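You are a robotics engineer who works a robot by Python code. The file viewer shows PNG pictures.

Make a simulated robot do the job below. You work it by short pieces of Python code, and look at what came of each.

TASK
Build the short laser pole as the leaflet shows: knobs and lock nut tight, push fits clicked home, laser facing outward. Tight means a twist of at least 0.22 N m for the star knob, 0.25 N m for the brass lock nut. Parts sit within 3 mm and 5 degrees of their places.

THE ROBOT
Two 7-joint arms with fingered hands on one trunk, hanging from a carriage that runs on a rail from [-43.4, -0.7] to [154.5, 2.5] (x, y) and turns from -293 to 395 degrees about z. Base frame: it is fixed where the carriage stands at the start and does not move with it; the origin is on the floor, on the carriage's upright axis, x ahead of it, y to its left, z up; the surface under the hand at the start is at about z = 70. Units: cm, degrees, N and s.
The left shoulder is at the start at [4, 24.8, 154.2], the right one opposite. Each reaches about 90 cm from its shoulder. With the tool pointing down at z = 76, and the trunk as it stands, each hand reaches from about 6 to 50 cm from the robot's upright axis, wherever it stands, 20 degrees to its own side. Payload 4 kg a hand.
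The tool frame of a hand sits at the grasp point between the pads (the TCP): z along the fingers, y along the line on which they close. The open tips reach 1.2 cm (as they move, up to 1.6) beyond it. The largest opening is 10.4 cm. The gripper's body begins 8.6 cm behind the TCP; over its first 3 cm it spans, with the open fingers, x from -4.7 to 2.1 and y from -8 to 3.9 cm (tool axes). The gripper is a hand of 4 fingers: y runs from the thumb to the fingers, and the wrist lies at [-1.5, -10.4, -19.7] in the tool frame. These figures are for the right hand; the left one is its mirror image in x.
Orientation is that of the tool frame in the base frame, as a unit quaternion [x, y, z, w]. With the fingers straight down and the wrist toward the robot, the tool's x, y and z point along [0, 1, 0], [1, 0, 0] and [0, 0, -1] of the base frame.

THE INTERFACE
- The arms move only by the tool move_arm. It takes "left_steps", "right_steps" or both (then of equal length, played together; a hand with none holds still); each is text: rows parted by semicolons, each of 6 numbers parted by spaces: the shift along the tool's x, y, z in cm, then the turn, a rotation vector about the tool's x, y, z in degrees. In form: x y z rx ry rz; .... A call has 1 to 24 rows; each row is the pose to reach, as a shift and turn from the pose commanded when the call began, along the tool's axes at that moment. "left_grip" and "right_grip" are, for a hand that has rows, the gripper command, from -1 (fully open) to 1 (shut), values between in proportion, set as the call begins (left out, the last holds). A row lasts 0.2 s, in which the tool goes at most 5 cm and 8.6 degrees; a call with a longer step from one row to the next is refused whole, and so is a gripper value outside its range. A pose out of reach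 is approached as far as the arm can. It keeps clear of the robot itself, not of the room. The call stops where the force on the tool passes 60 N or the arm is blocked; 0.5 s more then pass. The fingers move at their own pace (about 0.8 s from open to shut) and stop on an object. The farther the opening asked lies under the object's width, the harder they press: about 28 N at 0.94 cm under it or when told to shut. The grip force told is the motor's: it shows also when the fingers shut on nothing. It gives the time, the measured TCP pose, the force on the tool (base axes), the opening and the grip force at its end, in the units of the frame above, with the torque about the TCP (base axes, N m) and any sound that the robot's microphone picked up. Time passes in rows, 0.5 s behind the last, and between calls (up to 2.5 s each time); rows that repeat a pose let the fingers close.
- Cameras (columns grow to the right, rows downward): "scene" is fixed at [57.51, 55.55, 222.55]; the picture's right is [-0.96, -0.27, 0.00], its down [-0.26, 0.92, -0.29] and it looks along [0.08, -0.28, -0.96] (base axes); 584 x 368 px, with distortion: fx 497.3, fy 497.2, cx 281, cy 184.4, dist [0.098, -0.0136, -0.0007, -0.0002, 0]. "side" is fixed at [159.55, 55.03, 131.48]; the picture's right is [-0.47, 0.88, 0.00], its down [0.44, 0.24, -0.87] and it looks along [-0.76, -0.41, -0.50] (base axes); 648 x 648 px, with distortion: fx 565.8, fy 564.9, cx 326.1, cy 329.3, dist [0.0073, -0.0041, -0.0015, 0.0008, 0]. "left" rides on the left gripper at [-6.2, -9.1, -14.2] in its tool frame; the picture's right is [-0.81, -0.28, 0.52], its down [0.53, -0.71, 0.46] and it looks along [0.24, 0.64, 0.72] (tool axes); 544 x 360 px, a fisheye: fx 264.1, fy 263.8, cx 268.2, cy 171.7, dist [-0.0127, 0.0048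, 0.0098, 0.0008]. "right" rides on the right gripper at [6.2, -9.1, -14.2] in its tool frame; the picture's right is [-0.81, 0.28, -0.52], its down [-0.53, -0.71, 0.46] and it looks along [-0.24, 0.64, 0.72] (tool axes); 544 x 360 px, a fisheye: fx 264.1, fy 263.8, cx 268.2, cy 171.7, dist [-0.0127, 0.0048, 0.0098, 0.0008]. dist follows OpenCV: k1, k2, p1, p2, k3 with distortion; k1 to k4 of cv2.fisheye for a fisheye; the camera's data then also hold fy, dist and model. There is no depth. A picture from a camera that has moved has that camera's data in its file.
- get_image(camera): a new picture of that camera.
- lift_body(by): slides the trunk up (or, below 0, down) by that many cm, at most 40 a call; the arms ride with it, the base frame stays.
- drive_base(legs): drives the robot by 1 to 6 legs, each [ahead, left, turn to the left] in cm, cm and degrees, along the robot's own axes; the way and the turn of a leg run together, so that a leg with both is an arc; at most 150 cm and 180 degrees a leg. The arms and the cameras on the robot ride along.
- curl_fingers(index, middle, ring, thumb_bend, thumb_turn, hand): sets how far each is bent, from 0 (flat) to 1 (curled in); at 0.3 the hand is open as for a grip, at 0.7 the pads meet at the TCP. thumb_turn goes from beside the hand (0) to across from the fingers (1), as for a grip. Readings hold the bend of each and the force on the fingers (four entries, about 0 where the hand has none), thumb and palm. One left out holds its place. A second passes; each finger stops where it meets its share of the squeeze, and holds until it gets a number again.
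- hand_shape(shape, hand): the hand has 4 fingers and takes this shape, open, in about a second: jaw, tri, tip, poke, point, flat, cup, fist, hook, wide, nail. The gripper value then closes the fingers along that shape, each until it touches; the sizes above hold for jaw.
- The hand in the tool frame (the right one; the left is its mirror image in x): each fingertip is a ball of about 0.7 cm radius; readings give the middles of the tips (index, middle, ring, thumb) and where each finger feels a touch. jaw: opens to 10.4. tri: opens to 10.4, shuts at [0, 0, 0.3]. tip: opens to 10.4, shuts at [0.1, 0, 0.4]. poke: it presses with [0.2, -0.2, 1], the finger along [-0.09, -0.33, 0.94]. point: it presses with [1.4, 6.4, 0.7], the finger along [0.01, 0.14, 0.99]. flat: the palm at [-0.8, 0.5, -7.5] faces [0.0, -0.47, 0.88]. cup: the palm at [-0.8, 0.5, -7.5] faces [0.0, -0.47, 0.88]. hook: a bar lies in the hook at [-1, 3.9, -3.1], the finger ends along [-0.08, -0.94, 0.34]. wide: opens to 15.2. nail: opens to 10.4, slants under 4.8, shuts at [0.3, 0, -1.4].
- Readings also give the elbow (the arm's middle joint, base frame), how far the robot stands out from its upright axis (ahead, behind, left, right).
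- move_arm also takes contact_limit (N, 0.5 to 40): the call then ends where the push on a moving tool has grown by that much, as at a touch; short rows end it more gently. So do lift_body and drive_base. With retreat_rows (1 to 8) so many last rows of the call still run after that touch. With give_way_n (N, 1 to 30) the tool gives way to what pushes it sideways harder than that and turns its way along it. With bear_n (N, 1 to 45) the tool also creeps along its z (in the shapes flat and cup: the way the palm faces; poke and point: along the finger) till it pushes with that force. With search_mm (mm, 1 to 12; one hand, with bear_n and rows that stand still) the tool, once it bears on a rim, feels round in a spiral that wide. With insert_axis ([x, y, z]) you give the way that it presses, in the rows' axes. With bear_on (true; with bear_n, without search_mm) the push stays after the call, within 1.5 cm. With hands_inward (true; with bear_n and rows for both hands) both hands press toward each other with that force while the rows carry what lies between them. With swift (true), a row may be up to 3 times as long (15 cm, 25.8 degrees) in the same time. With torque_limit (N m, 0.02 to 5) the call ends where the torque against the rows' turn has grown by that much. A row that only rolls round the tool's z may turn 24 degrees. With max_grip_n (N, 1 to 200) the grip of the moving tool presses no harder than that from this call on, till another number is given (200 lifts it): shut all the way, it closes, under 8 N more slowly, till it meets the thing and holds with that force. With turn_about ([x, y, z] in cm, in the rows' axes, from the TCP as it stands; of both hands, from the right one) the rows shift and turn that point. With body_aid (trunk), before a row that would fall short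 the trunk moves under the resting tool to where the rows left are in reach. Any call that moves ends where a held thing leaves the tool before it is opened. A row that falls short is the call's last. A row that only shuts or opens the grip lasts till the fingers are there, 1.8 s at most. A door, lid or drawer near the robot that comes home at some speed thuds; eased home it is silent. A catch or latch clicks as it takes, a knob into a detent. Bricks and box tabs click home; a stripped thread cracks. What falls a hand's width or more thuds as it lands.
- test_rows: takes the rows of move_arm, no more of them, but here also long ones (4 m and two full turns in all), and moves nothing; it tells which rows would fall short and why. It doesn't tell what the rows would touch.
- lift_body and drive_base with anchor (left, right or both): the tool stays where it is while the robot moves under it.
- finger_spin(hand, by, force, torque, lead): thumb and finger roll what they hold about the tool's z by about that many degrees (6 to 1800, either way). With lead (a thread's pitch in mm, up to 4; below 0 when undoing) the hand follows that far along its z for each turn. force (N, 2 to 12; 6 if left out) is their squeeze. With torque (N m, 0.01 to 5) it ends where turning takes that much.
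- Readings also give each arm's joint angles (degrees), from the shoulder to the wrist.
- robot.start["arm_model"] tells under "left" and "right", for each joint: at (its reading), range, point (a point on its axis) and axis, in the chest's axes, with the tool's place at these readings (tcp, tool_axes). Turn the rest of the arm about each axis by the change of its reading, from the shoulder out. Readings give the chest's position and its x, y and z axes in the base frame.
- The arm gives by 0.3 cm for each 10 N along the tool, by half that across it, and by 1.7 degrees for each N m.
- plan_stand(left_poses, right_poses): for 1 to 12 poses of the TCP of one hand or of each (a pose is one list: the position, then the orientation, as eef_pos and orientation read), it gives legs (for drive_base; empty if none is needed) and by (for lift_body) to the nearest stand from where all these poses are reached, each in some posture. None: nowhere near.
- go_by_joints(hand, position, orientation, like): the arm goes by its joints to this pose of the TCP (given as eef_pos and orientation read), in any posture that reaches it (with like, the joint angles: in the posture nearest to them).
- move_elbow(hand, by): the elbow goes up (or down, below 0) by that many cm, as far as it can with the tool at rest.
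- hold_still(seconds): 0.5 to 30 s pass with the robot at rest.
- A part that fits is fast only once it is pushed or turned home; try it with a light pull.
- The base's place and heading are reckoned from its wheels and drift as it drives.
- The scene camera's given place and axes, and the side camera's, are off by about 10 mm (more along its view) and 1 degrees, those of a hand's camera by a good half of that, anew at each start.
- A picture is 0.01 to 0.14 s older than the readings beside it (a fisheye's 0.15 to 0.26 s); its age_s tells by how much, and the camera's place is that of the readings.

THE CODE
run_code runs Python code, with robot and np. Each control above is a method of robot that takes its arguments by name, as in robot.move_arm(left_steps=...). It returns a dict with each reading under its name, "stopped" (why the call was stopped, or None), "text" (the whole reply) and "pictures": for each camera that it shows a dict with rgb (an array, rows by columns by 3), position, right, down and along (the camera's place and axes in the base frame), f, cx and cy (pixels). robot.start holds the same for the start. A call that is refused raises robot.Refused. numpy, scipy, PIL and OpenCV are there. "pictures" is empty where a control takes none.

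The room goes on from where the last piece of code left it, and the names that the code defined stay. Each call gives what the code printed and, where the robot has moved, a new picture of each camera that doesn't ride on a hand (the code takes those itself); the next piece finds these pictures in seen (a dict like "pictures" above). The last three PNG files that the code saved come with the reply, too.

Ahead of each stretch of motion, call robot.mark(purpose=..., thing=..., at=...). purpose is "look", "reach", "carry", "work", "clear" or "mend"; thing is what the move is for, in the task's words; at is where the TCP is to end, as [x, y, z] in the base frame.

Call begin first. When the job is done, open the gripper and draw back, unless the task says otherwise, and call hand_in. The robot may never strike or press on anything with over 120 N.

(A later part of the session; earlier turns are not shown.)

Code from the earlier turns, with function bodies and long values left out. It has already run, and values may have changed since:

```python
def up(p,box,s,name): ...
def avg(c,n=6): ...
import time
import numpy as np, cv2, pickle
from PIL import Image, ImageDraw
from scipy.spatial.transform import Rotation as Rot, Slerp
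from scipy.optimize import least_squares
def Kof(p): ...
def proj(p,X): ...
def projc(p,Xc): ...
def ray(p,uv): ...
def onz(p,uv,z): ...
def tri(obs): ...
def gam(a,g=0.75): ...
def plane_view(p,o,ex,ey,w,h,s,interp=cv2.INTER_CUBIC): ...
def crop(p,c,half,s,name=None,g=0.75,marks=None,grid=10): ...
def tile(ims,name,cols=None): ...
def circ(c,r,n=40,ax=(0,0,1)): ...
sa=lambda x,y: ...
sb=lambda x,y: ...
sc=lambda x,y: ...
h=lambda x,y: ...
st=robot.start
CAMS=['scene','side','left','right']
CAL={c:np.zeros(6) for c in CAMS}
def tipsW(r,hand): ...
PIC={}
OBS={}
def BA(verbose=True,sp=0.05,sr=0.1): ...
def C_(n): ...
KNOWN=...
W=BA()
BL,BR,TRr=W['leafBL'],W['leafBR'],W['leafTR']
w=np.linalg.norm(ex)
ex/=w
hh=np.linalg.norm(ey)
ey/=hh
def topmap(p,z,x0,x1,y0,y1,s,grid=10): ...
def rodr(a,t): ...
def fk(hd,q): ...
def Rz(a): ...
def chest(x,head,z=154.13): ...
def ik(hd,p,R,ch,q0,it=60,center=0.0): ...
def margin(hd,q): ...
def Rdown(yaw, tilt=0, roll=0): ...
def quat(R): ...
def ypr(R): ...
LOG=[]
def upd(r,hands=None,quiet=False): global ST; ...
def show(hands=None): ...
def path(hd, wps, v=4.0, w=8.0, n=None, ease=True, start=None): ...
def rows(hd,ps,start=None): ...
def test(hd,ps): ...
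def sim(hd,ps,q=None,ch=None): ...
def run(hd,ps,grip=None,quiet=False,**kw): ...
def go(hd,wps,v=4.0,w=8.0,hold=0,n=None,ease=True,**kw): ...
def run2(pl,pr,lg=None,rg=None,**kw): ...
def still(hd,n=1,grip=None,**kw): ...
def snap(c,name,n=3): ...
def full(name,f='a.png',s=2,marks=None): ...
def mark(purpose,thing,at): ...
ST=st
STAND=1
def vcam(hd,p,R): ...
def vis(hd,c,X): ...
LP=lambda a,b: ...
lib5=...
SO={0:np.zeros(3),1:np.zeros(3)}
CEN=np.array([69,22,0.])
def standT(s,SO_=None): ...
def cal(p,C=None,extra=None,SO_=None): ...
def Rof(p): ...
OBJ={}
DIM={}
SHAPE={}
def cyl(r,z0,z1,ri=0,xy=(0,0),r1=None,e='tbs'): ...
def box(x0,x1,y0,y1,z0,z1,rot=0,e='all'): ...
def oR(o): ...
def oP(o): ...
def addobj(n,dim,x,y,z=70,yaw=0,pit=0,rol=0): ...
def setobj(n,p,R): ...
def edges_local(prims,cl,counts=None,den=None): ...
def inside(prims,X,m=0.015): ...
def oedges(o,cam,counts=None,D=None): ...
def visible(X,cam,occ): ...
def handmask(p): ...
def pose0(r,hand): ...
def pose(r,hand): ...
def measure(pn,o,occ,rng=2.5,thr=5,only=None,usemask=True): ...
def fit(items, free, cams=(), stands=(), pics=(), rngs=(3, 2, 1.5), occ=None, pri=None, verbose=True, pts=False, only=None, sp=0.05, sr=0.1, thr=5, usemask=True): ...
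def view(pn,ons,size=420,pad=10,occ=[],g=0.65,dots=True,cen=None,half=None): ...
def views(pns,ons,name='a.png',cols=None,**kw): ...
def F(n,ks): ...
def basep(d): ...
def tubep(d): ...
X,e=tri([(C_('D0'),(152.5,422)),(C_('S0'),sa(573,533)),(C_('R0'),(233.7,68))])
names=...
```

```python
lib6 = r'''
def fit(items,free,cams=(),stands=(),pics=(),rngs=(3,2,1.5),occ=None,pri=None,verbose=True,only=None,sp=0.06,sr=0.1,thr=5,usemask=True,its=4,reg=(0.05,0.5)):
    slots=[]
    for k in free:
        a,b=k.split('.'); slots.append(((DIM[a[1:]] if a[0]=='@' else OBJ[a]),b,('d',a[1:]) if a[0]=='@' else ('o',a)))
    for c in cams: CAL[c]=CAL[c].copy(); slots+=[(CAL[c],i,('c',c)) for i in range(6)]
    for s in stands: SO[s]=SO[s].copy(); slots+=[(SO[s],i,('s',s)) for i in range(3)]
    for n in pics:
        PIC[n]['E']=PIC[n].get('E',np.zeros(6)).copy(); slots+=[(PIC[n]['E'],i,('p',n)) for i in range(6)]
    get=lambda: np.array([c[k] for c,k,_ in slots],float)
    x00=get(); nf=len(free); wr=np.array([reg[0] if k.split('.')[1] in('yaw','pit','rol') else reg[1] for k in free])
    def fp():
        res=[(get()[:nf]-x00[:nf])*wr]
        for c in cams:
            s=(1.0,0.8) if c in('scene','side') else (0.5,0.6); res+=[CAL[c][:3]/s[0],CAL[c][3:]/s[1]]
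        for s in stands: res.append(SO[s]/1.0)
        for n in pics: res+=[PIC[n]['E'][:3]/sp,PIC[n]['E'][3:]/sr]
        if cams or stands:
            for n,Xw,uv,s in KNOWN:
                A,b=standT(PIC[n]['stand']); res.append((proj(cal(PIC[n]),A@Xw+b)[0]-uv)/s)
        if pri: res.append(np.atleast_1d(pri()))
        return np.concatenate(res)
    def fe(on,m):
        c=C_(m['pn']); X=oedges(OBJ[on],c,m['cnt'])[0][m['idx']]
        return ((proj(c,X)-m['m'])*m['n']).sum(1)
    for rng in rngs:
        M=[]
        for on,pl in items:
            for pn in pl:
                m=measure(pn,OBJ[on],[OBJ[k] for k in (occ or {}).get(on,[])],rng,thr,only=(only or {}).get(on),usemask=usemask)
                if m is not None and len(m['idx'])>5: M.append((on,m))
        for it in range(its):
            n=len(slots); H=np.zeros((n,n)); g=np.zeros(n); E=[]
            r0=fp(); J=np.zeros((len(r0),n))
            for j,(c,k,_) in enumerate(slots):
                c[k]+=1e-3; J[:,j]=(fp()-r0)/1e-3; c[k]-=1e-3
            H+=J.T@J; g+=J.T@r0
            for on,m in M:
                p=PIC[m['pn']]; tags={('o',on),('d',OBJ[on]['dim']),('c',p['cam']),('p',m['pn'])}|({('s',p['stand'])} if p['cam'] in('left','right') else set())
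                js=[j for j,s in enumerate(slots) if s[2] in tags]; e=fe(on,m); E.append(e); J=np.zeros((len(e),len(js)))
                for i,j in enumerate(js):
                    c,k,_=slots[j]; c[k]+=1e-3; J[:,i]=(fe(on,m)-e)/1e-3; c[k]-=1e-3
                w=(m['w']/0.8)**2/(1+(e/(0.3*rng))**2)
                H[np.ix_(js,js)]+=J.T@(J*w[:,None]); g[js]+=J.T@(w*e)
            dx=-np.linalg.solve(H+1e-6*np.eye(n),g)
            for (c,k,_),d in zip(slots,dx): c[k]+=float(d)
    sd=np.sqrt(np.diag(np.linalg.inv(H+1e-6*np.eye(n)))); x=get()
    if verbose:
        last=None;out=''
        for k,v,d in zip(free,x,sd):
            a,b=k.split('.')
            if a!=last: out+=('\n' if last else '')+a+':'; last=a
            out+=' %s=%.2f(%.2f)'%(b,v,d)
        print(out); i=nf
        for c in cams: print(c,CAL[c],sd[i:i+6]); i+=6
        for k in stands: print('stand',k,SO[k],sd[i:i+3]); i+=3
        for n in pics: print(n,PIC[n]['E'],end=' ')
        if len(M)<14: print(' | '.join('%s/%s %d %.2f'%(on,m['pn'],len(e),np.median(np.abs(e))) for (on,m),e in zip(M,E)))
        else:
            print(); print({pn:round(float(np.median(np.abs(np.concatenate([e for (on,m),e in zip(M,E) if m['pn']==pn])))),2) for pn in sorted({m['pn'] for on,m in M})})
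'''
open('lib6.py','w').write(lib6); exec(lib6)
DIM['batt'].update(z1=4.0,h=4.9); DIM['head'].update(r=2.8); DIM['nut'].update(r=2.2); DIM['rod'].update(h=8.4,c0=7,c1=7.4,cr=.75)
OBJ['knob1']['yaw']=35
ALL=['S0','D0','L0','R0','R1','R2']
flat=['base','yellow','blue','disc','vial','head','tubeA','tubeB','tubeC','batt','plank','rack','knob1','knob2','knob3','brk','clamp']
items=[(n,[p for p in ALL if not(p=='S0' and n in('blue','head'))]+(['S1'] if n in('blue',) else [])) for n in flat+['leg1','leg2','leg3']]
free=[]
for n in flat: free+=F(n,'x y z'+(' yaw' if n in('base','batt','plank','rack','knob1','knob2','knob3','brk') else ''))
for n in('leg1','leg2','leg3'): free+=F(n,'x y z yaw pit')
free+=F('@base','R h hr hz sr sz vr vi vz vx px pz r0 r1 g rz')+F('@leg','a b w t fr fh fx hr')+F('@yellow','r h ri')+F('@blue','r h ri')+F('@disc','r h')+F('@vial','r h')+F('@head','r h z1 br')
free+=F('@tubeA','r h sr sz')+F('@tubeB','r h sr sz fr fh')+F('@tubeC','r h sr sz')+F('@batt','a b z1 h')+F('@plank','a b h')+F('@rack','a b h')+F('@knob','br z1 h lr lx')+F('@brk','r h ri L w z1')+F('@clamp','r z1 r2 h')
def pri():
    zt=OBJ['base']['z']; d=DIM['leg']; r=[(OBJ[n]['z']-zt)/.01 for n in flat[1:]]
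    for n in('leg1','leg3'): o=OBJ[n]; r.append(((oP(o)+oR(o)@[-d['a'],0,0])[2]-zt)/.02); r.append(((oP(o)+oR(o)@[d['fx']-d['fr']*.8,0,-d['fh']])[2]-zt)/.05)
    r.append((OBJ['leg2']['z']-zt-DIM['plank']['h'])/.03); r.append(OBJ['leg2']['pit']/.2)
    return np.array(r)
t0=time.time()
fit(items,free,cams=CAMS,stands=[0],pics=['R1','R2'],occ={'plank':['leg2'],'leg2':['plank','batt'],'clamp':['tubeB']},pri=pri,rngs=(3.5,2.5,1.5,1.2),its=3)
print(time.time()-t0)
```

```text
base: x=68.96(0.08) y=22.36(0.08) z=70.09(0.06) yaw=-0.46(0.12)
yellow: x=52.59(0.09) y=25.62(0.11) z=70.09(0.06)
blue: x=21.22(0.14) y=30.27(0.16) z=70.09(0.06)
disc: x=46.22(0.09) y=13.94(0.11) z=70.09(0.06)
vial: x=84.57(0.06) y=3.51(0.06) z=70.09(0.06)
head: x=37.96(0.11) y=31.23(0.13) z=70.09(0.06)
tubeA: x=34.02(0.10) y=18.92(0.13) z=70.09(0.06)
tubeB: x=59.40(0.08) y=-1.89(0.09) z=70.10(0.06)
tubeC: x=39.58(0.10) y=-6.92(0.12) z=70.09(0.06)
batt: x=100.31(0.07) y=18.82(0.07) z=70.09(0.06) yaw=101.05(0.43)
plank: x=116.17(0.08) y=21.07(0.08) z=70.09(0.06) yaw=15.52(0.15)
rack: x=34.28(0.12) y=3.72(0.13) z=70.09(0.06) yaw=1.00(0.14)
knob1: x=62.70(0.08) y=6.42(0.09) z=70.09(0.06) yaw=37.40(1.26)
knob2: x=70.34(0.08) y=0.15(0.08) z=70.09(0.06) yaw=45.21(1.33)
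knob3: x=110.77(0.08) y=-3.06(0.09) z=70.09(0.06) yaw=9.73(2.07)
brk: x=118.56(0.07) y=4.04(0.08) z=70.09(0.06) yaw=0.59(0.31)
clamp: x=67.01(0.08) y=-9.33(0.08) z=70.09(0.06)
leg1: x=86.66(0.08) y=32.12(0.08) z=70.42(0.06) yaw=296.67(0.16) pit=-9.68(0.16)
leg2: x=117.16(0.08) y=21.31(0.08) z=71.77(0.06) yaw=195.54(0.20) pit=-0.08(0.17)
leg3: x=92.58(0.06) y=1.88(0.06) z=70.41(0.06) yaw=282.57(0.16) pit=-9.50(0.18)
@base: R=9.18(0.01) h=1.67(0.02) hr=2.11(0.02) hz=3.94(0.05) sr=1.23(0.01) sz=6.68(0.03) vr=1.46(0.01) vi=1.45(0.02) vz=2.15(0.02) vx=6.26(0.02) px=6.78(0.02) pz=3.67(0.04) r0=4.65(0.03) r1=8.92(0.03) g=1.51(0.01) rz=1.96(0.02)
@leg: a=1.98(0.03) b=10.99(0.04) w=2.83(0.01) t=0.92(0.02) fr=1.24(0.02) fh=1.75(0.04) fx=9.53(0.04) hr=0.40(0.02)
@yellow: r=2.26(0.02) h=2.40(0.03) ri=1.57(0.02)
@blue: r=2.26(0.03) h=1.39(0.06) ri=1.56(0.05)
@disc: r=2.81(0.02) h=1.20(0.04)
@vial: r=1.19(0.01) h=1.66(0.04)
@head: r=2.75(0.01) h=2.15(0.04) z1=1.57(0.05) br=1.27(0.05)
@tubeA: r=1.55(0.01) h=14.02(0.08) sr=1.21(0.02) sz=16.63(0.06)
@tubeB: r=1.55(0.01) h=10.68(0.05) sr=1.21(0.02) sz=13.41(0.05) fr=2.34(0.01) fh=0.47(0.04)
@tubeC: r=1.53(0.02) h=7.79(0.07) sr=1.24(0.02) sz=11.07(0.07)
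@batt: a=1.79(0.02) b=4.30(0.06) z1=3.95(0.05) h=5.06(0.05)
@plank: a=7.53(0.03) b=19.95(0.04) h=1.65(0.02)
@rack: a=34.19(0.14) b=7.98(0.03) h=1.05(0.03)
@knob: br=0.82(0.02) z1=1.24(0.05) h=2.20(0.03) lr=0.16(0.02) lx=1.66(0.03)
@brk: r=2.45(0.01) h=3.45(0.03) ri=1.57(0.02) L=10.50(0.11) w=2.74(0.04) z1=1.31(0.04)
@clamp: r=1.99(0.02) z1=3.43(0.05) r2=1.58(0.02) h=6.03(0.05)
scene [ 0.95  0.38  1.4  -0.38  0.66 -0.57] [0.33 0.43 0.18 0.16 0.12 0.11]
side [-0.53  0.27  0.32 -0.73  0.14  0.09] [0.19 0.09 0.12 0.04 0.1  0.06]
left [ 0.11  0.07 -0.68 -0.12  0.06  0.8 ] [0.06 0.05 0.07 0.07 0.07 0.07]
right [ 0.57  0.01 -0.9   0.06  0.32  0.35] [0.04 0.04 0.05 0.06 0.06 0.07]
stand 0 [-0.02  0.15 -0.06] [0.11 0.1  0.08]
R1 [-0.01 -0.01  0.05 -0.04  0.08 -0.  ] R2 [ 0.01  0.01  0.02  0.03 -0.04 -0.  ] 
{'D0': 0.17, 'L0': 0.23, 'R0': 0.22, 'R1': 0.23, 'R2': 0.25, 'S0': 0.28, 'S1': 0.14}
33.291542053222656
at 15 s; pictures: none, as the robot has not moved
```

```python
DIM['tubeC']['h']=8.45; DIM['knob'].update(lr=.45,lx=1.37); DIM['base'].update(vr=1.65,vi=1.25)
ZT=OBJ['base']['z']
def save():
    pickle.dump(dict(OBJ=OBJ,DIM=DIM,CAL=CAL,SO=SO,KNOWN=KNOWN,E={n:PIC[n].get('E') for n in PIC}),open('state.pk','wb'))
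save()
def loc(n,v): return oP(OBJ[n])+oR(OBJ[n])@np.array(v,float)
FL=np.diag([1.,-1,-1]); FL2=np.diag([-1.,1,-1])
UP=np.array([0,0,1.])
g=loc('leg3',(6.3,0,.82)); Rg=oR(OBJ['leg3'])@FL; g=g+Rg@[0,.08,0]
print(g,ypr(Rg))
mark('reach','leg',g)
go('right',[(g-Rg[:,2]*3.5,Rg),(g,Rg)],v=2.5,w=7)
snap('right','R3'); snap('side','D3')
tile([view('R3','leg3',size=640),view('D3','leg3',size=640)],'a.png')
```

```text
[93.82 -4.07 72.25] [192.57   9.5   -0.  ]
t 16.7 stopped: None | chest z 144.12
  >> right joints allow a turn about the tool's z of: [170.0, -20.0]
  right [93.63 -3.96 72.29] ypr [192.6   9.6   0.2] F [1.0, -0.6, 0.7] T [0.0, -0.01, 0.01] w 5.64 g 0.1 jaw ff [0.0, 0.1, 0.0, 0.1, 0.0, 0.0]
    q [19, 48, -122, 87, 69, 3, -59] elb [119.0, 13.0, 121.0] tips [[0.65, 3.53, 0.38], [-1.07, 3.51, 0.37], [-2.73, 3.64, 0.04], [-0.14, -3.74, 0.35]]
at 17 s; pictures: scene, side, a.png
```

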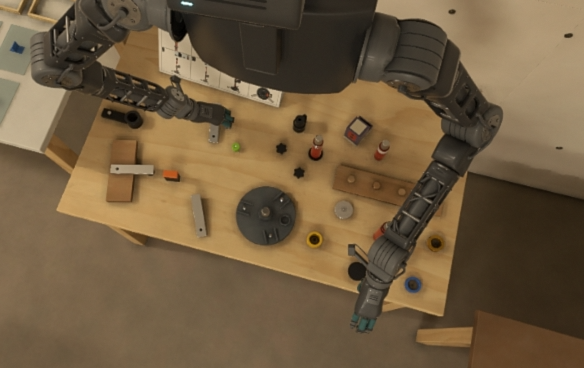

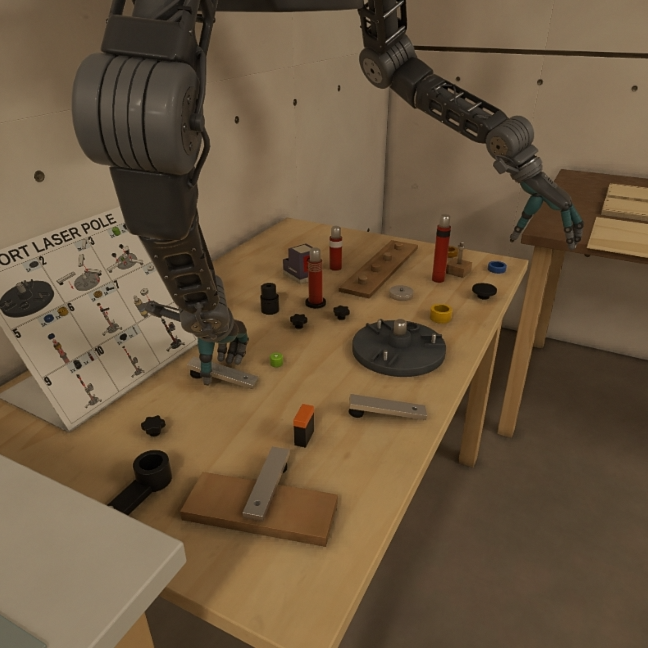

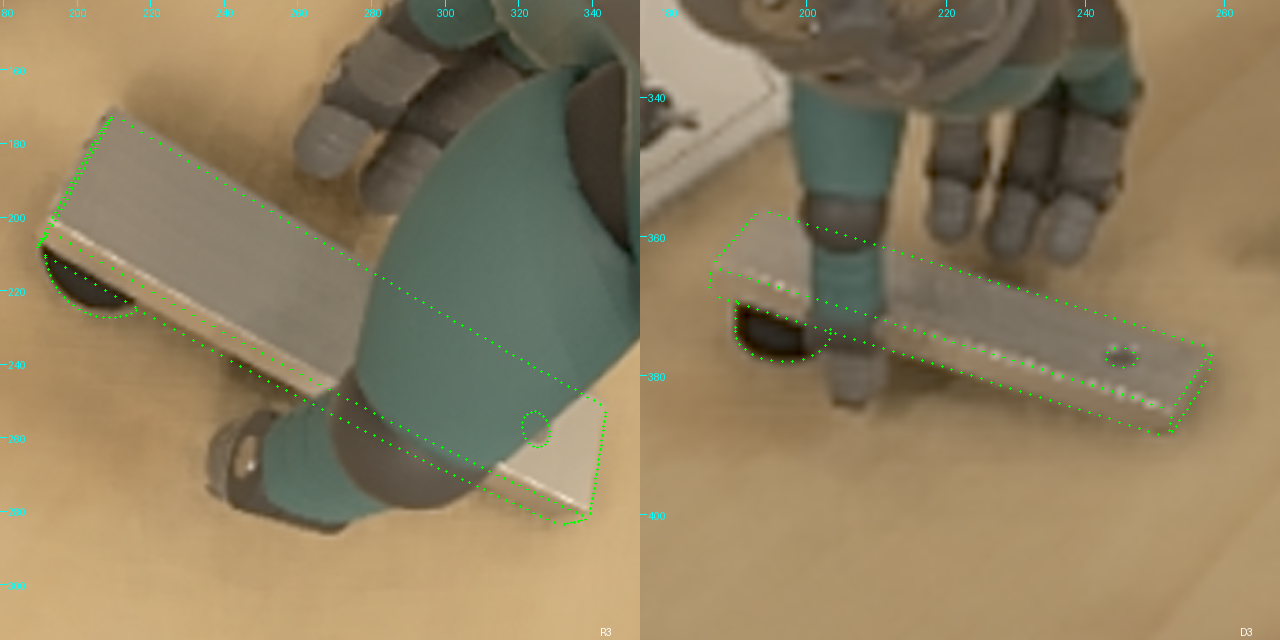

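```python
lib7 = r'''
CMD={}
def cmd(hd): return CMD.get(hd) or pose(ST,hd)
def blend(a,b,k): return (a[0]+k*(b[0]-a[0]),a[1]@Rot.from_rotvec(k*Rot.from_matrix(a[1].T@b[1]).as_rotvec()).as_matrix())
_path=path
def path(hd,wps,v=4.0,w=8.0,n=None,ease=True,start=None): return _path(hd,wps,v,w,n,ease,start or cmd(hd))
def rows(hd,ps,start=None):
    p0,R0_=start or cmd(hd)
    return '; '.join(' '.join('%.3f'%x for x in np.r_[R0_.T@(p-p0),Rot.from_matrix(R0_.T@R).as_rotvec(degrees=True)]) for p,R in ps)
def after(hd,last,r,kw):
    m=pose(r,hd)
    if r['stopped'] or any(k in kw for k in('bear_n','give_way_n','turn_about','body_aid')) or np.linalg.norm(m[0]-last[0])>0.9 or 'short' in r['text']: CMD[hd]=m
    else: CMD[hd]=blend(last,m,0.3 if np.linalg.norm(r[hd+'_ft_force'])<3 else 0)
def run(hd,ps,grip=None,quiet=False,**kw):
    k=int(np.ceil(len(ps)/24)); m=int(np.ceil(len(ps)/k))
    for i in range(0,len(ps),m):
        a={hd+'_steps':rows(hd,ps[i:i+m])}
        if grip is not None and i==0: a[hd+'_grip']=grip
        r=upd(robot.move_arm(**a,**kw),hd,quiet=quiet or i+m<len(ps)); after(hd,ps[i:i+m][-1],r,kw)
        if r['stopped']:
            if quiet or i+m<len(ps): show(hd)
            break
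    if not quiet: print('    off target',pose(r,hd)[0]-ps[-1][0])
    return r
def run2(pl,pr,lg=None,rg=None,**kw):
    N=max(len(pl),len(pr)); pl=pl+[pl[-1]]*(N-len(pl)); pr=pr+[pr[-1]]*(N-len(pr))
    k=int(np.ceil(N/24)); m=int(np.ceil(N/k))
    for i in range(0,N,m):
        a={'left_steps':rows('left',pl[i:i+m]),'right_steps':rows('right',pr[i:i+m])}
        if i==0 and lg is not None: a['left_grip']=lg
        if i==0 and rg is not None: a['right_grip']=rg
        r=upd(robot.move_arm(**a,**kw),None,quiet=i+m<N); after('left',pl[i:i+m][-1],r,kw); after('right',pr[i:i+m][-1],r,kw)
        if r['stopped']:
            if i+m<N: show()
            break
    return r
def still(hd,n=1,grip=None,**kw): return run(hd,[cmd(hd)]*n,grip,**kw)
def upd(r,hands=None,quiet=False):
    global ST
    r['stand']=STAND; ST=r; LOG.append({k:v for k,v in r.items() if k!='pictures'})
    if not quiet: show(hands)
    return r
HELD={}
def attach(n,hd):
    p,R=pose(ST,hd); HELD[hd]=(n,R.T@(oP(OBJ[n])-p),R.T@oR(OBJ[n])); print('in hand',n,HELD[hd][1],Rot.from_matrix(HELD[hd][2]).as_matrix()[:,2].round(3))
def follow(hd):
    n,t,Q=HELD[hd]; p,R=pose(ST,hd); setobj(n,p+R@t,R@Q)
def tool_for(hd,po,Ro):
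    n,t,Q=HELD[hd]; R=Ro@Q.T; return np.array(po)-R@t,R
'''
open('lib7.py','w').write(lib7); exec(lib7)
CMD['right']=blend((np.array([93.78,-3.99,72.23]),Rg),pose(ST,'right'),.4)
items=[(n,pl+(['R3'] if n in('leg3','vial') else [])) for n,pl in items]
free0=[k for k in free if not k.startswith(('@knob','@tubeC.h','@base.v'))]
fit(items,free0,cams=CAMS,stands=[0],pics=['R1','R2','R3','R0','L0'],occ={'plank':['leg2'],'leg2':['plank','batt'],'clamp':['tubeB']},pri=pri,rngs=(3,1.5,1.2),its=2,verbose=False)
print(CAL,SO,[(n,PIC[n]['E']) for n in('R0','R1','R2','R3')]); print({n:oP(OBJ[n]) for n in('base','leg1','leg2','leg3')},OBJ['base']['yaw'],DIM['leg'])
p,R=pose(ST,'right'); o=OBJ['leg3']; print('tips in leg frame',(tipsW(ST,'right')-oP(o))@oR(o))
tile([view('R3','leg3',size=560),view('R2','leg3',size=560)],'a.png')
```

```text
{'scene': array([ 0.89,  0.46,  1.16, -0.35,  0.7 , -0.5 ]), 'side': array([-0.69,  0.3 ,  0.27, -0.71,  0.22,  0.14]), 'left': array([ 0.08,  0.09, -0.66, -0.07,  0.12,  0.78]), 'right': array([ 0.56,  0.04, -0.91,  0.09,  0.34,  0.45])} {0: array([-0.1 ,  0.15, -0.07]), 1: array([0., 0., 0.])} [('R0', array([-0.01, -0.02,  0.  , -0.05, -0.  ,  0.01])), ('R1', array([-0.02, -0.02,  0.01, -0.05,  0.07,  0.01])), ('R2', array([-0.01, -0.03,  0.04, -0.01,  0.02, -0.02])), ('R3', array([ 0.03,  0.06, -0.04,  0.05, -0.04, -0.03]))]
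{'base': array([68.96, 22.36, 70.09]), 'leg1': array([86.67, 32.08, 70.42]), 'leg2': array([117.2 ,  21.24,  71.78]), 'leg3': array([92.55,  1.82, 70.41])} -0.7777164632368286 {'a': 1.9809176381350881, 'b': 11.001420366933761, 'w': 2.8285030359757553, 't': 0.9143040141307507, 'fr': 1.2553081530793246, 'fh': 1.7644573475035805, 'fx': 9.53481553748448, 'hr': 0.4027004667260024}
tips in leg frame [[ 6.76 -3.72  0.49]
 [ 5.04 -3.71  0.5 ]
 [ 3.38 -3.84  0.83]
 [ 5.96  3.54  0.54]]
at 17 s; pictures: a.png
```

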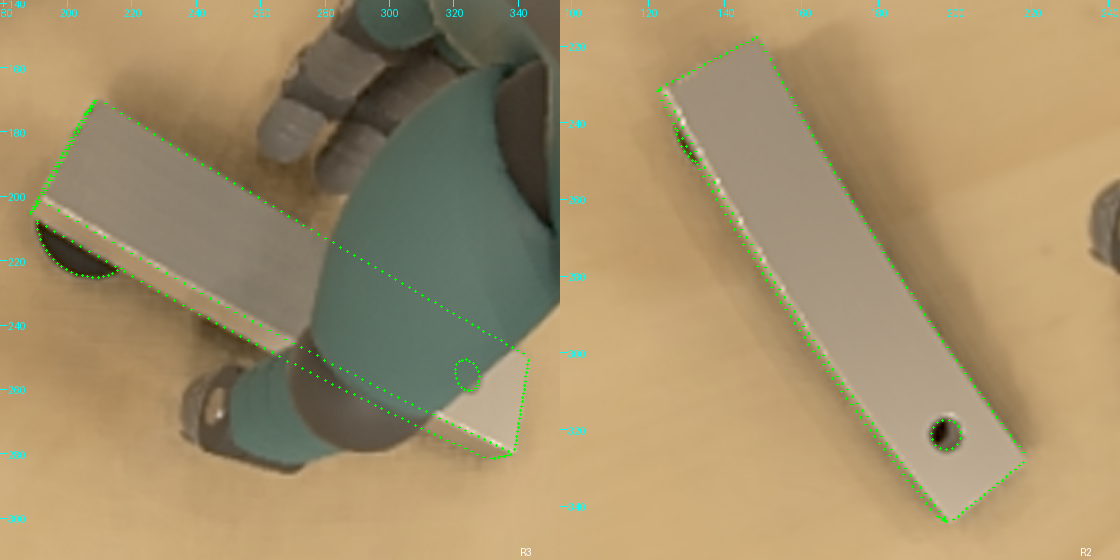

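```python
ZT=OBJ['base']['z']
r=still('right',1,grip=1,max_grip_n=14)
snap('right','R4'); snap('side','D4')
fit([('leg3',['R4','D4'])],F('leg3','x y z yaw pit rol'),rngs=(4,2,1.5))
print('tips in leg frame',(tipsW(ST,'right')-oP(OBJ['leg3']))@oR(OBJ['leg3']))
tile([view('R4','leg3',size=560),view('D4','leg3',size=560)],'a.png')
```

```text
t 18.8 stopped: None | chest z 144.12
  >> right joints allow a turn about the tool's z of: [170.0, -20.0]
  right [93.63 -3.94 72.3 ] ypr [192.6   9.5   0.3] F [-0.2, -0.5, -0.9] T [0.01, 0.02, 0.02] w 2.21 g 14.1 jaw ff [8.1, 3.0, 2.3, 0.0, 13.4, 0.1]
    q [19, 48, -122, 87, 69, 3, -59] elb [119.0, 13.0, 122.0] tips [[0.55, 1.67, 0.43], [-1.16, 1.51, 0.43], [-2.81, 1.46, 0.1], [0.03, -2.19, 0.32]]
     right_mean force [-0.04, -0.01, 0.08]
     right_touch [[0.64, 1.21, 0.32], [-1.1, 1.09, 0.39], [-2.8, 0.9, 0.19], [0.01, -1.63, 0.28]]
    off target [-0.09  0.04  0.05]
leg3: x=92.63(0.03) y=1.80(0.01) z=70.39(0.04) yaw=280.46(0.28) pit=-9.86(0.39) rol=-0.59(0.53)
leg3/R4 176 0.42 | leg3/D4 130 0.30
tips in leg frame [[ 6.68 -1.71  0.42]
 [ 4.96 -1.61  0.43]
 [ 3.32 -1.63  0.77]
 [ 6.02  2.13  0.61]]
at 19 s; pictures: scene, side, a.png
```

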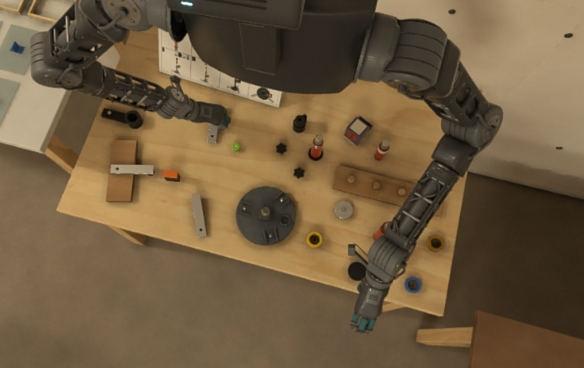

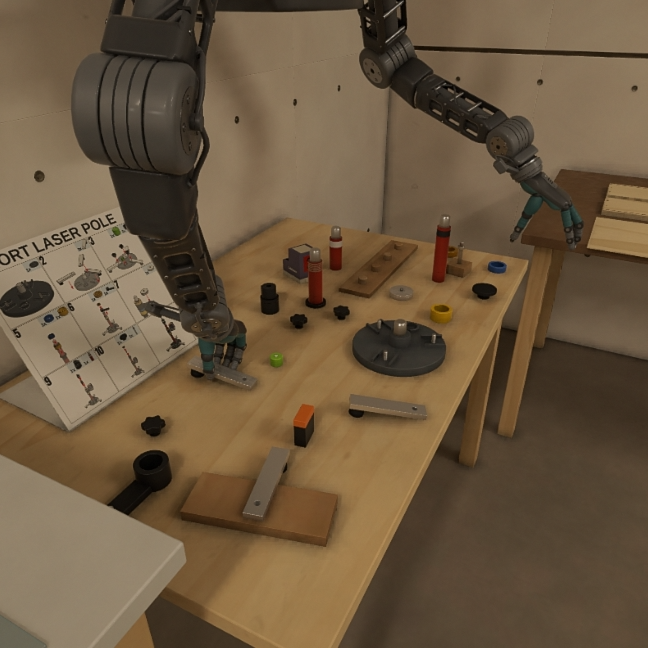

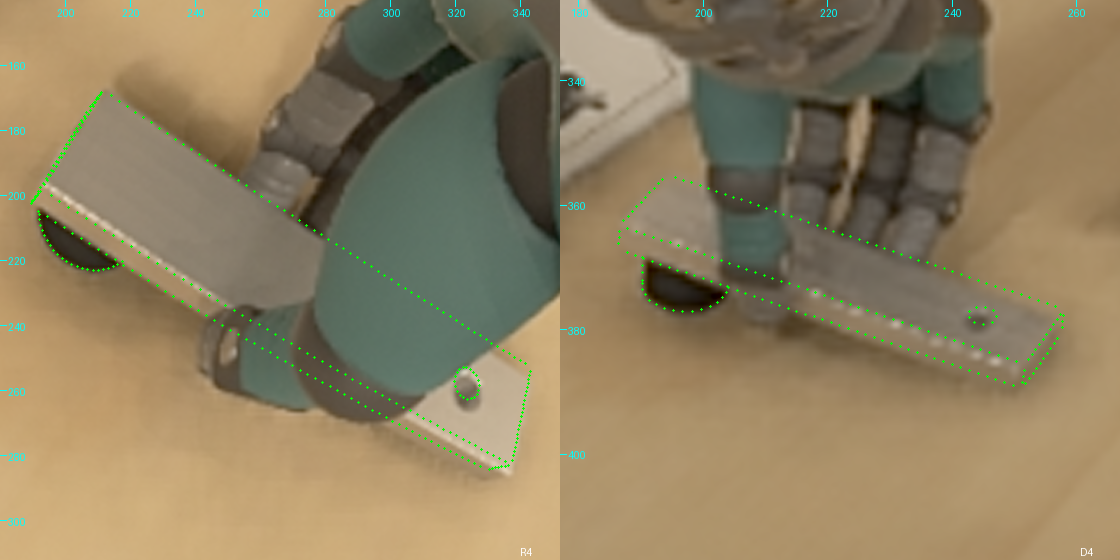

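```python
def multi(on,pns,keys,starts,**kw):
    o0=dict(OBJ[on]); best=None
    for s in starts:
        OBJ[on].update(o0)
        for k,v in s.items(): OBJ[on][k]+=v
        fit([(on,pns)],F(on,keys),verbose=False,**kw); sc_=score(on,pns,kw.get('occ'),kw.get('usemask',True),kw.get('only'))
        if best is None or sc_>best[0]: best=(sc_,dict(OBJ[on]))
    OBJ[on].update(best[1]); kw=dict(kw); kw['rngs']=(1.5,); fit([(on,pns)],F(on,keys),**kw)
def score(on,pns,occ=None,usemask=True,only=None):
    s=0
    for pn in pns:
        m=measure(pn,OBJ[on],[OBJ[k] for k in (occ or {}).get(on,[])],2,usemask=usemask,only=(only or {}).get(on))
        if m is None: continue
        c=C_(pn); e=((proj(c,oedges(OBJ[on],c,m['cnt'])[0][m['idx']])-m['m'])*m['n']).sum(1); s+=(m['w']*np.exp(-.5*(e/.6)**2)).sum()
    return s
multi('leg3',['R4','D4'],'x y z yaw pit rol',[{},dict(x=.2,yaw=-1.5),dict(x=.3,yaw=-2,y=.1)],rngs=(3,2))
print(loc('base',(0,0,0)),[ (a,loc('base',Rz(a)@[DIM['base']['px'],0,0])) for a in(0,120,240)])
k=loc('knob1',(0,0,1.72)); Rk=Rdown(7.4)
mark('reach','star knob',k+UP*.4)
upd(robot.hand_shape(shape='tip',hand='left'),'left')
ps=path('left',[((50,26,86),Rdown(50)),(k+UP*5,Rk)])
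sim('left',ps); test('left',ps)
```

```text
leg3: x=92.94(0.02) y=1.86(0.01) z=70.47(0.03) yaw=278.51(0.21) pit=-9.49(0.34) rol=0.57(0.42)
leg3/R4 211 0.21 | leg3/D4 141 0.34
[68.96 22.36 70.09] [(0, array([75.75, 22.26, 70.09])), (120, array([65.64, 28.29, 70.09])), (240, array([65.48, 16.52, 70.09]))]
t 19.7 stopped: None | chest z 144.12
  left [37.33 41.32 86.  ] ypr [91.9  0.   0. ] F [0.7, 0.0, -0.2] T [0.02, 0.05, 0.03] w 10.3 g 0.1 tip ff [0.0, 0.1, 0.0, 0.0, 0.0, 0.0]
    q [-16, 38, -17, 100, 12, -39, 32] elb [27.0, -1.0, 119.0] tips [[-0.07, 5.76, 0.32], [0.92, -0.5, -4.6], [2.51, -0.79, -5.11], [-0.01, -5.93, 0.26]]
sim err 0.00 margin 27 elbow ymin -2 [ -6.  46. -80. 101.   7. -18.  -7.] [ 26.   2. 119.]
test: every row is in reach
left fingertips at the last pose, as now bent (base frame): [[68.4, 7.2, 76.4], [62.1, 7.3, 81.3], [61.5, 8.9, 81.8], [56.8, 5.7, 76.5]]
at 20 s; pictures: scene, side
```

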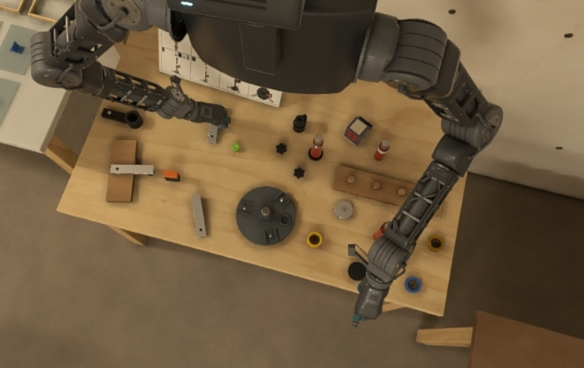

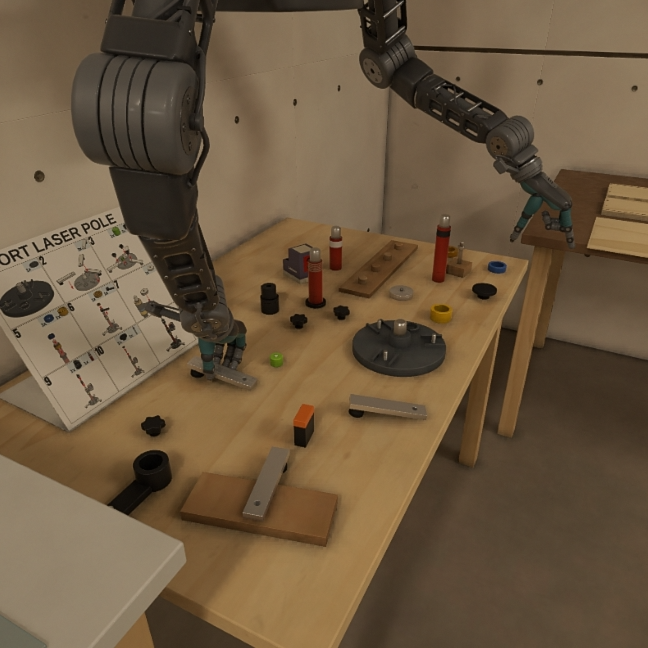

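```python
run('left',ps,grip=-0.05)
snap('left','L1'); snap('side','D5'); snap('scene','S5')
full('L1',marks=[proj(C_('L1'),oedges(OBJ[n],C_('L1'))[0][::2]) for n in('knob1','knob2','tubeB','clamp','vial')])
```

```text
t 22.9 stopped: None | chest z 144.12
  >> left joints allow a turn about the tool's z of: [220.0, -70.0]
  left [62.7   6.37 76.63] ypr [7.4 0.2 0.2] F [0.1, 0.4, -0.3] T [0.01, -0.02, 0.03] w 5.38 g 0.1 tip ff [0.0, 0.0, 0.0, 0.0, 0.0, 0.0]
    q [-11, 44, -73, 100, 14, -18, -19] elb [26.0, -0.0, 119.0] tips [[-0.16, 3.34, 0.42], [0.91, -0.38, -4.73], [2.48, -0.62, -5.5], [0.03, -3.5, 0.34]]
    off target [ 0.05 -0.04 -0.18]
at 23 s; pictures: scene, side, a.png
```

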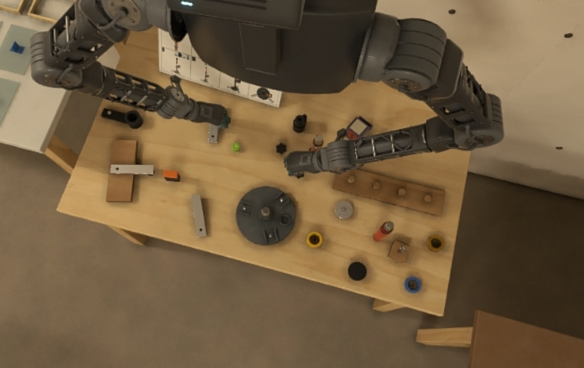

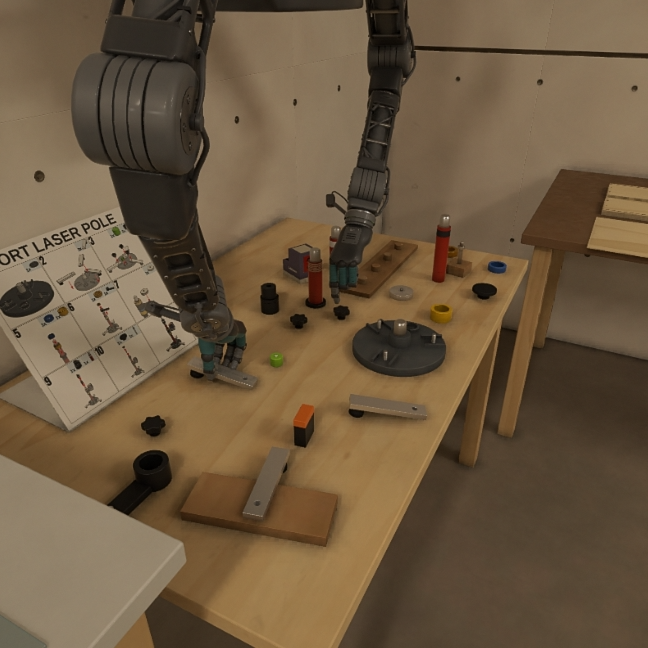

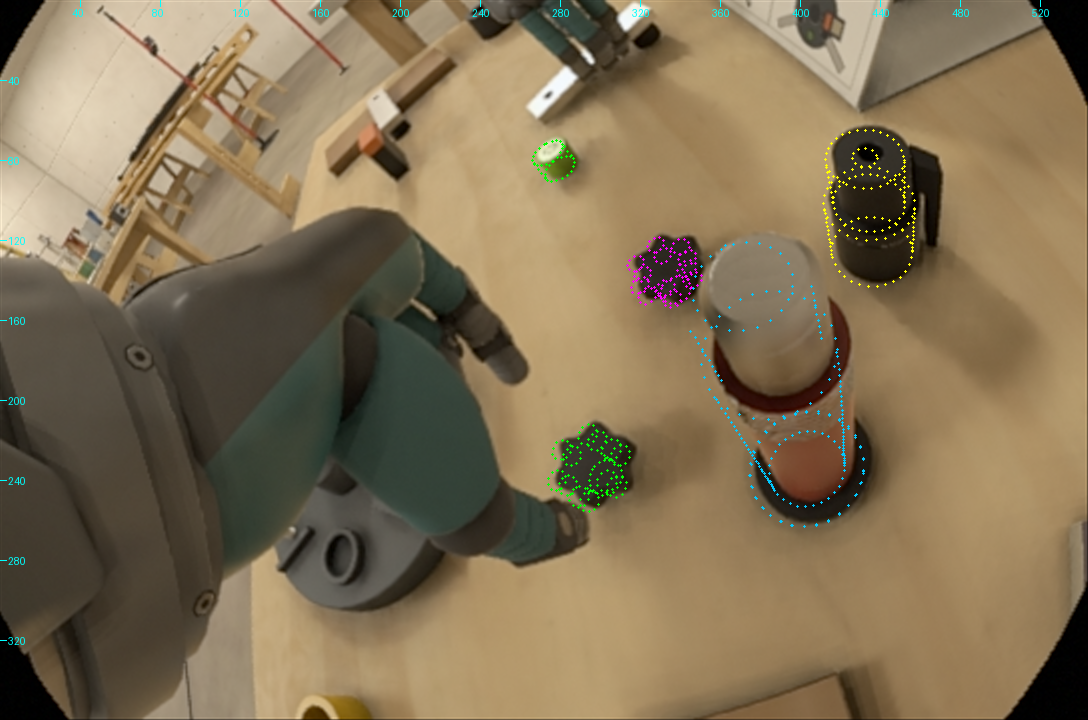

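```python
lib8 = r'''
_edges_local=edges_local; _inside=inside
def starr(pr,t): return pr[1]+pr[2]*np.cos(6*t)+pr[5]*np.cos(12*t)
def edges_local(prims,cl,counts=None,den=None):
    oth=[p for p in prims if p[0]!='star']; P,T,cnt,ID=_edges_local(oth,cl,counts,den)
    for k,pr in enumerate(prims):
        if pr[0]=='star':
            t=np.arange(48)*2*np.pi/48; f=lambda t:np.c_[starr(pr,t)*np.cos(t),starr(pr,t)*np.sin(t),0*t]
            d=f(t+1e-3)-f(t); d/=np.linalg.norm(d,axis=1)[:,None]
            for z in(pr[3],pr[4]): P=np.r_[P,f(t)+[0,0,z]]; T=np.r_[T,d]; ID=np.r_[ID,np.full(48,k)]
    return P,T,cnt,ID
def inside(prims,X,m=0.015):
    o=_inside([p for p in prims if p[0]!='star'],X,m)
    for pr in prims:
        if pr[0]=='star': o|=(X[...,2]>pr[3]+m)&(X[...,2]<pr[4]-m)&(np.hypot(X[...,0],X[...,1])<starr(pr,np.arctan2(X[...,1],X[...,0]))-m)
    return o
'''
open('lib8.py','w').write(lib8); exec(lib8)
SHAPE['knob']=lambda d:[cyl(d['br'],0,d['z1'],e='bs'),('star',d['r'],d['a'],d['z1'],d['h'],d['a2'])]
DIM['knob']=dict(br=.82,z1=1.24,h=2.2,r=1.58,a=.2,a2=0)
# rough start for the left mount from the tube's tip and far parts
c0=CAL['left'].copy()
def ff(x):
    C=dict(CAL); C['left']=x; c=cal(PIC['L1'],C); c0_=cal(PIC['L0'],C)
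    r=[proj(c,loc('tubeB',(0,0,13.41)))[0]-h(763,277),proj(c,loc('knob1',(0,0,2.2)))[0]-h(596,462),proj(c,loc('clamp',(0,0,6.03)))[0]-h(869,152),proj(c,loc('vial',(0,0,1.66)))[0]-h(551,151)]
    for n in('base','yellow','head','tubeB','vial'): r.append(proj(c0_,loc(n,(0,0,1)))[0]-proj(cal(PIC['L0']),loc(n,(0,0,1)))[0])
    return np.r_[np.concatenate(r),(x-c0)/.5]
s=least_squares(ff,c0); print(s.x,s.fun.round(1)); CAL['left']=s.x
OBJ['leg3now']=dict(OBJ['leg3']); OBJ['leg3'].update(x=92.55,y=1.82,z=70.41,yaw=282.57,pit=-9.5,rol=0)
items=[(n,pl+(['L1'] if n in('knob1','knob2','tubeB','clamp','vial','base','batt') else [])) for n,pl in items]
free0=[k for k in free if not k.startswith(('@knob','@tubeC.h','@base.v'))]+F('@knob','br z1 h r a a2')
KNOWN.append(('L1',tipsW(ST,'left')[0],h(513,368),1.0))
fit(items,free0,cams=CAMS,stands=[0],pics=['R1','R2','R3','R0','L0','L1'],occ={'plank':['leg2'],'leg2':['plank','batt'],'clamp':['tubeB'],'knob2':['tubeB']},pri=pri,rngs=(3,2,1.5,1.2),its=2,verbose=False)
print(CAL,SO,[(n,PIC[n]['E']) for n in('R0','R1','R2','R3','L1')]); print({n:oP(OBJ[n]) for n in('base','leg1','leg2','knob1','knob2','tubeB')},OBJ['base']['yaw'],OBJ['knob1']['yaw'])
for k_ in('knob','tubeB','clamp'): print(k_,{a:round(b,2) for a,b in DIM[k_].items()})
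OBJ['leg3'].update(OBJ.pop('leg3now'))
tile([view('L1',n,size=480) for n in('knob1','tubeB','clamp')],'a.png')
```

```text
[-0.38  0.29 -0.6   0.08  0.54  0.84] [ 0.  -0.6 -2.2  0.3  0.8  1.8 -0.   0.5  0.2 -0.3  0.8 -0.7  1.5 -1.  -0.3 -0.2 -0.3  0.1 -0.9  0.4  0.1  0.3  0.8  0.1]
{'scene': array([ 1.02,  0.45,  1.25, -0.29,  0.66, -0.63]), 'side': array([-0.62,  0.25,  0.39, -0.7 ,  0.11,  0.07]), 'left': array([ 0.07,  0.1 , -0.58, -0.04,  0.12,  0.69]), 'right': array([ 0.52,  0.03, -0.93,  0.16,  0.31,  0.4 ])} {0: array([-0.13, -0.07,  0.02]), 1: array([0., 0., 0.])} [('R0', array([ 0.02, -0.03, -0.02, -0.06, -0.01, -0.04])), ('R1', array([-0.01, -0.07,  0.01, -0.12,  0.06,  0.05])), ('R2', array([-0.01, -0.06,  0.05, -0.03,  0.05,  0.03])), ('R3', array([ 0.04,  0.05, -0.04,  0.05, -0.04, -0.01])), ('L1', array([-0.02,  0.09, -0.01,  0.02, -0.  ,  0.08]))]
{'base': array([68.96, 22.18, 70.14]), 'leg1': array([86.63, 31.92, 70.46]), 'leg2': array([117.16,  21.17,  71.82]), 'knob1': array([62.69,  6.21, 70.14]), 'knob2': array([70.33, -0.07, 70.14]), 'tubeB': array([59.39, -2.09, 70.14])} -0.7235666905734756 37.80025660993036
knob {'br': 0.84, 'z1': 1.27, 'h': 2.13, 'r': 1.6, 'a': 0.17, 'a2': 0.01}
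tubeB {'r': 1.58, 'h': 10.65, 'sr': 1.22, 'sz': 13.38, 'fr': 2.34, 'fh': 0.03}
clamp {'r': 2.01, 'z1': 3.45, 'r2': 1.58, 'h': 6.0, 'ri': 0.5, 'l0': 1.3, 'l1': 2.6, 'lw': 0.6, 'lz0': 2, 'lz1': 5.5}
at 23 s; pictures: a.png
```

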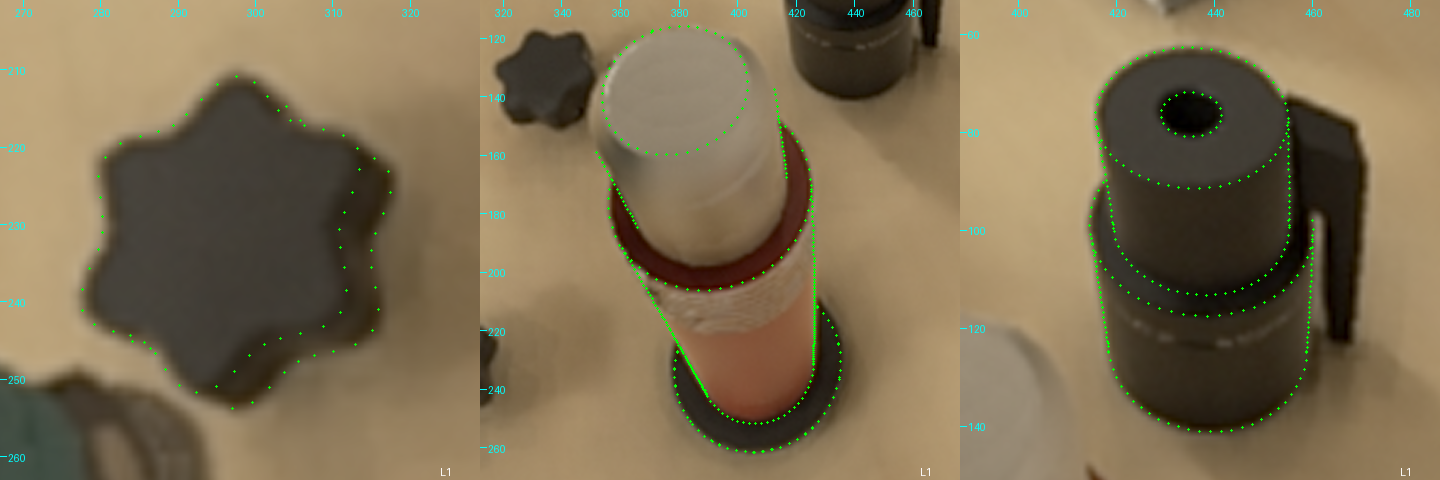

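```python
DIM['tubeB']['fh']=.5; ZT=OBJ['base']['z']
def rel(hd,pn):
    p,R=pose(ST,hd); E=PIC[pn].get('E',np.zeros(6)); dR=Rot.from_rotvec(E[3:],degrees=True).as_matrix(); c=cal(PIC[pn])['position']
    CMD[hd]=(c+E[:3]+dR@(p-c),dR@R)
rel('left','L1')
Rk=Rdown(7.8); k=loc('knob1',(0,0,1.68))-Rk@[-.05,-.1,.38]
go('left',[(k,Rk)],v=2.2)
r=still('left',1,grip=1,max_grip_n=8)
snap('left','L2')
multi('knob1',['L2'],'x y z yaw pit rol',[{}],rngs=(3,2))
attach('knob1','left')
view('L2','knob1',size=600,pad=30).save('a.png')
```

```text
t 24.1 stopped: None | chest z 144.12
  >> left joints allow a turn about the tool's z of: [50.0, -60.0]
  left [62.64  6.21 72.19] ypr [ 7.7 -0.4  0.1] F [-0.7, 1.1, -0.2] T [-0.01, 0.0, -0.01] w 5.38 g 0.1 tip ff [0.0, 0.0, 0.0, 0.0, 0.0, 0.0]
    q [-7, 40, -77, 89, 18, -12, -20] elb [28.0, 1.0, 117.0] tips [[-0.16, 3.34, 0.42], [0.91, -0.38, -4.73], [2.48, -0.62, -5.5], [0.03, -3.5, 0.34]]
    off target [-0.14 -0.06 -0.01]
t 26.0 stopped: None | chest z 144.12
  >> left joints allow a turn about the tool's z of: [50.0, -60.0]
  left [62.65  6.23 72.22] ypr [ 7.7 -0.4  0.1] F [-0.4, 0.3, -0.2] T [0.04, 0.01, -0.03] w 2.85 g 8.3 tip ff [7.9, 0.0, 0.1, 0.0, 7.8, 0.0]
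    q [-7, 40, -77, 89, 18, -12, -20] elb [28.0, 1.0, 117.0] tips [[0.04, 1.98, 0.25], [0.83, -0.4, -5.28], [2.44, -0.72, -6.12], [0.03, -2.17, 0.37]]
     left_mean force [-0.02, -0.09, -0.03]
     left_touch [[0.06, 1.48, 0.3], None, None, [-0.01, -1.58, 0.31]]
    off target [-0.09 -0.02  0.02]
knob1: x=62.26(0.10) y=5.94(0.08) z=70.48(0.17) yaw=36.67(1.31) pit=4.75(1.01) rol=0.24(1.20)
knob1/L2 49 0.23
in hand knob1 [-0.22 -0.43  1.74] [ 0.03  0.07 -1.  ]
at 26 s; pictures: scene, side, a.png
```

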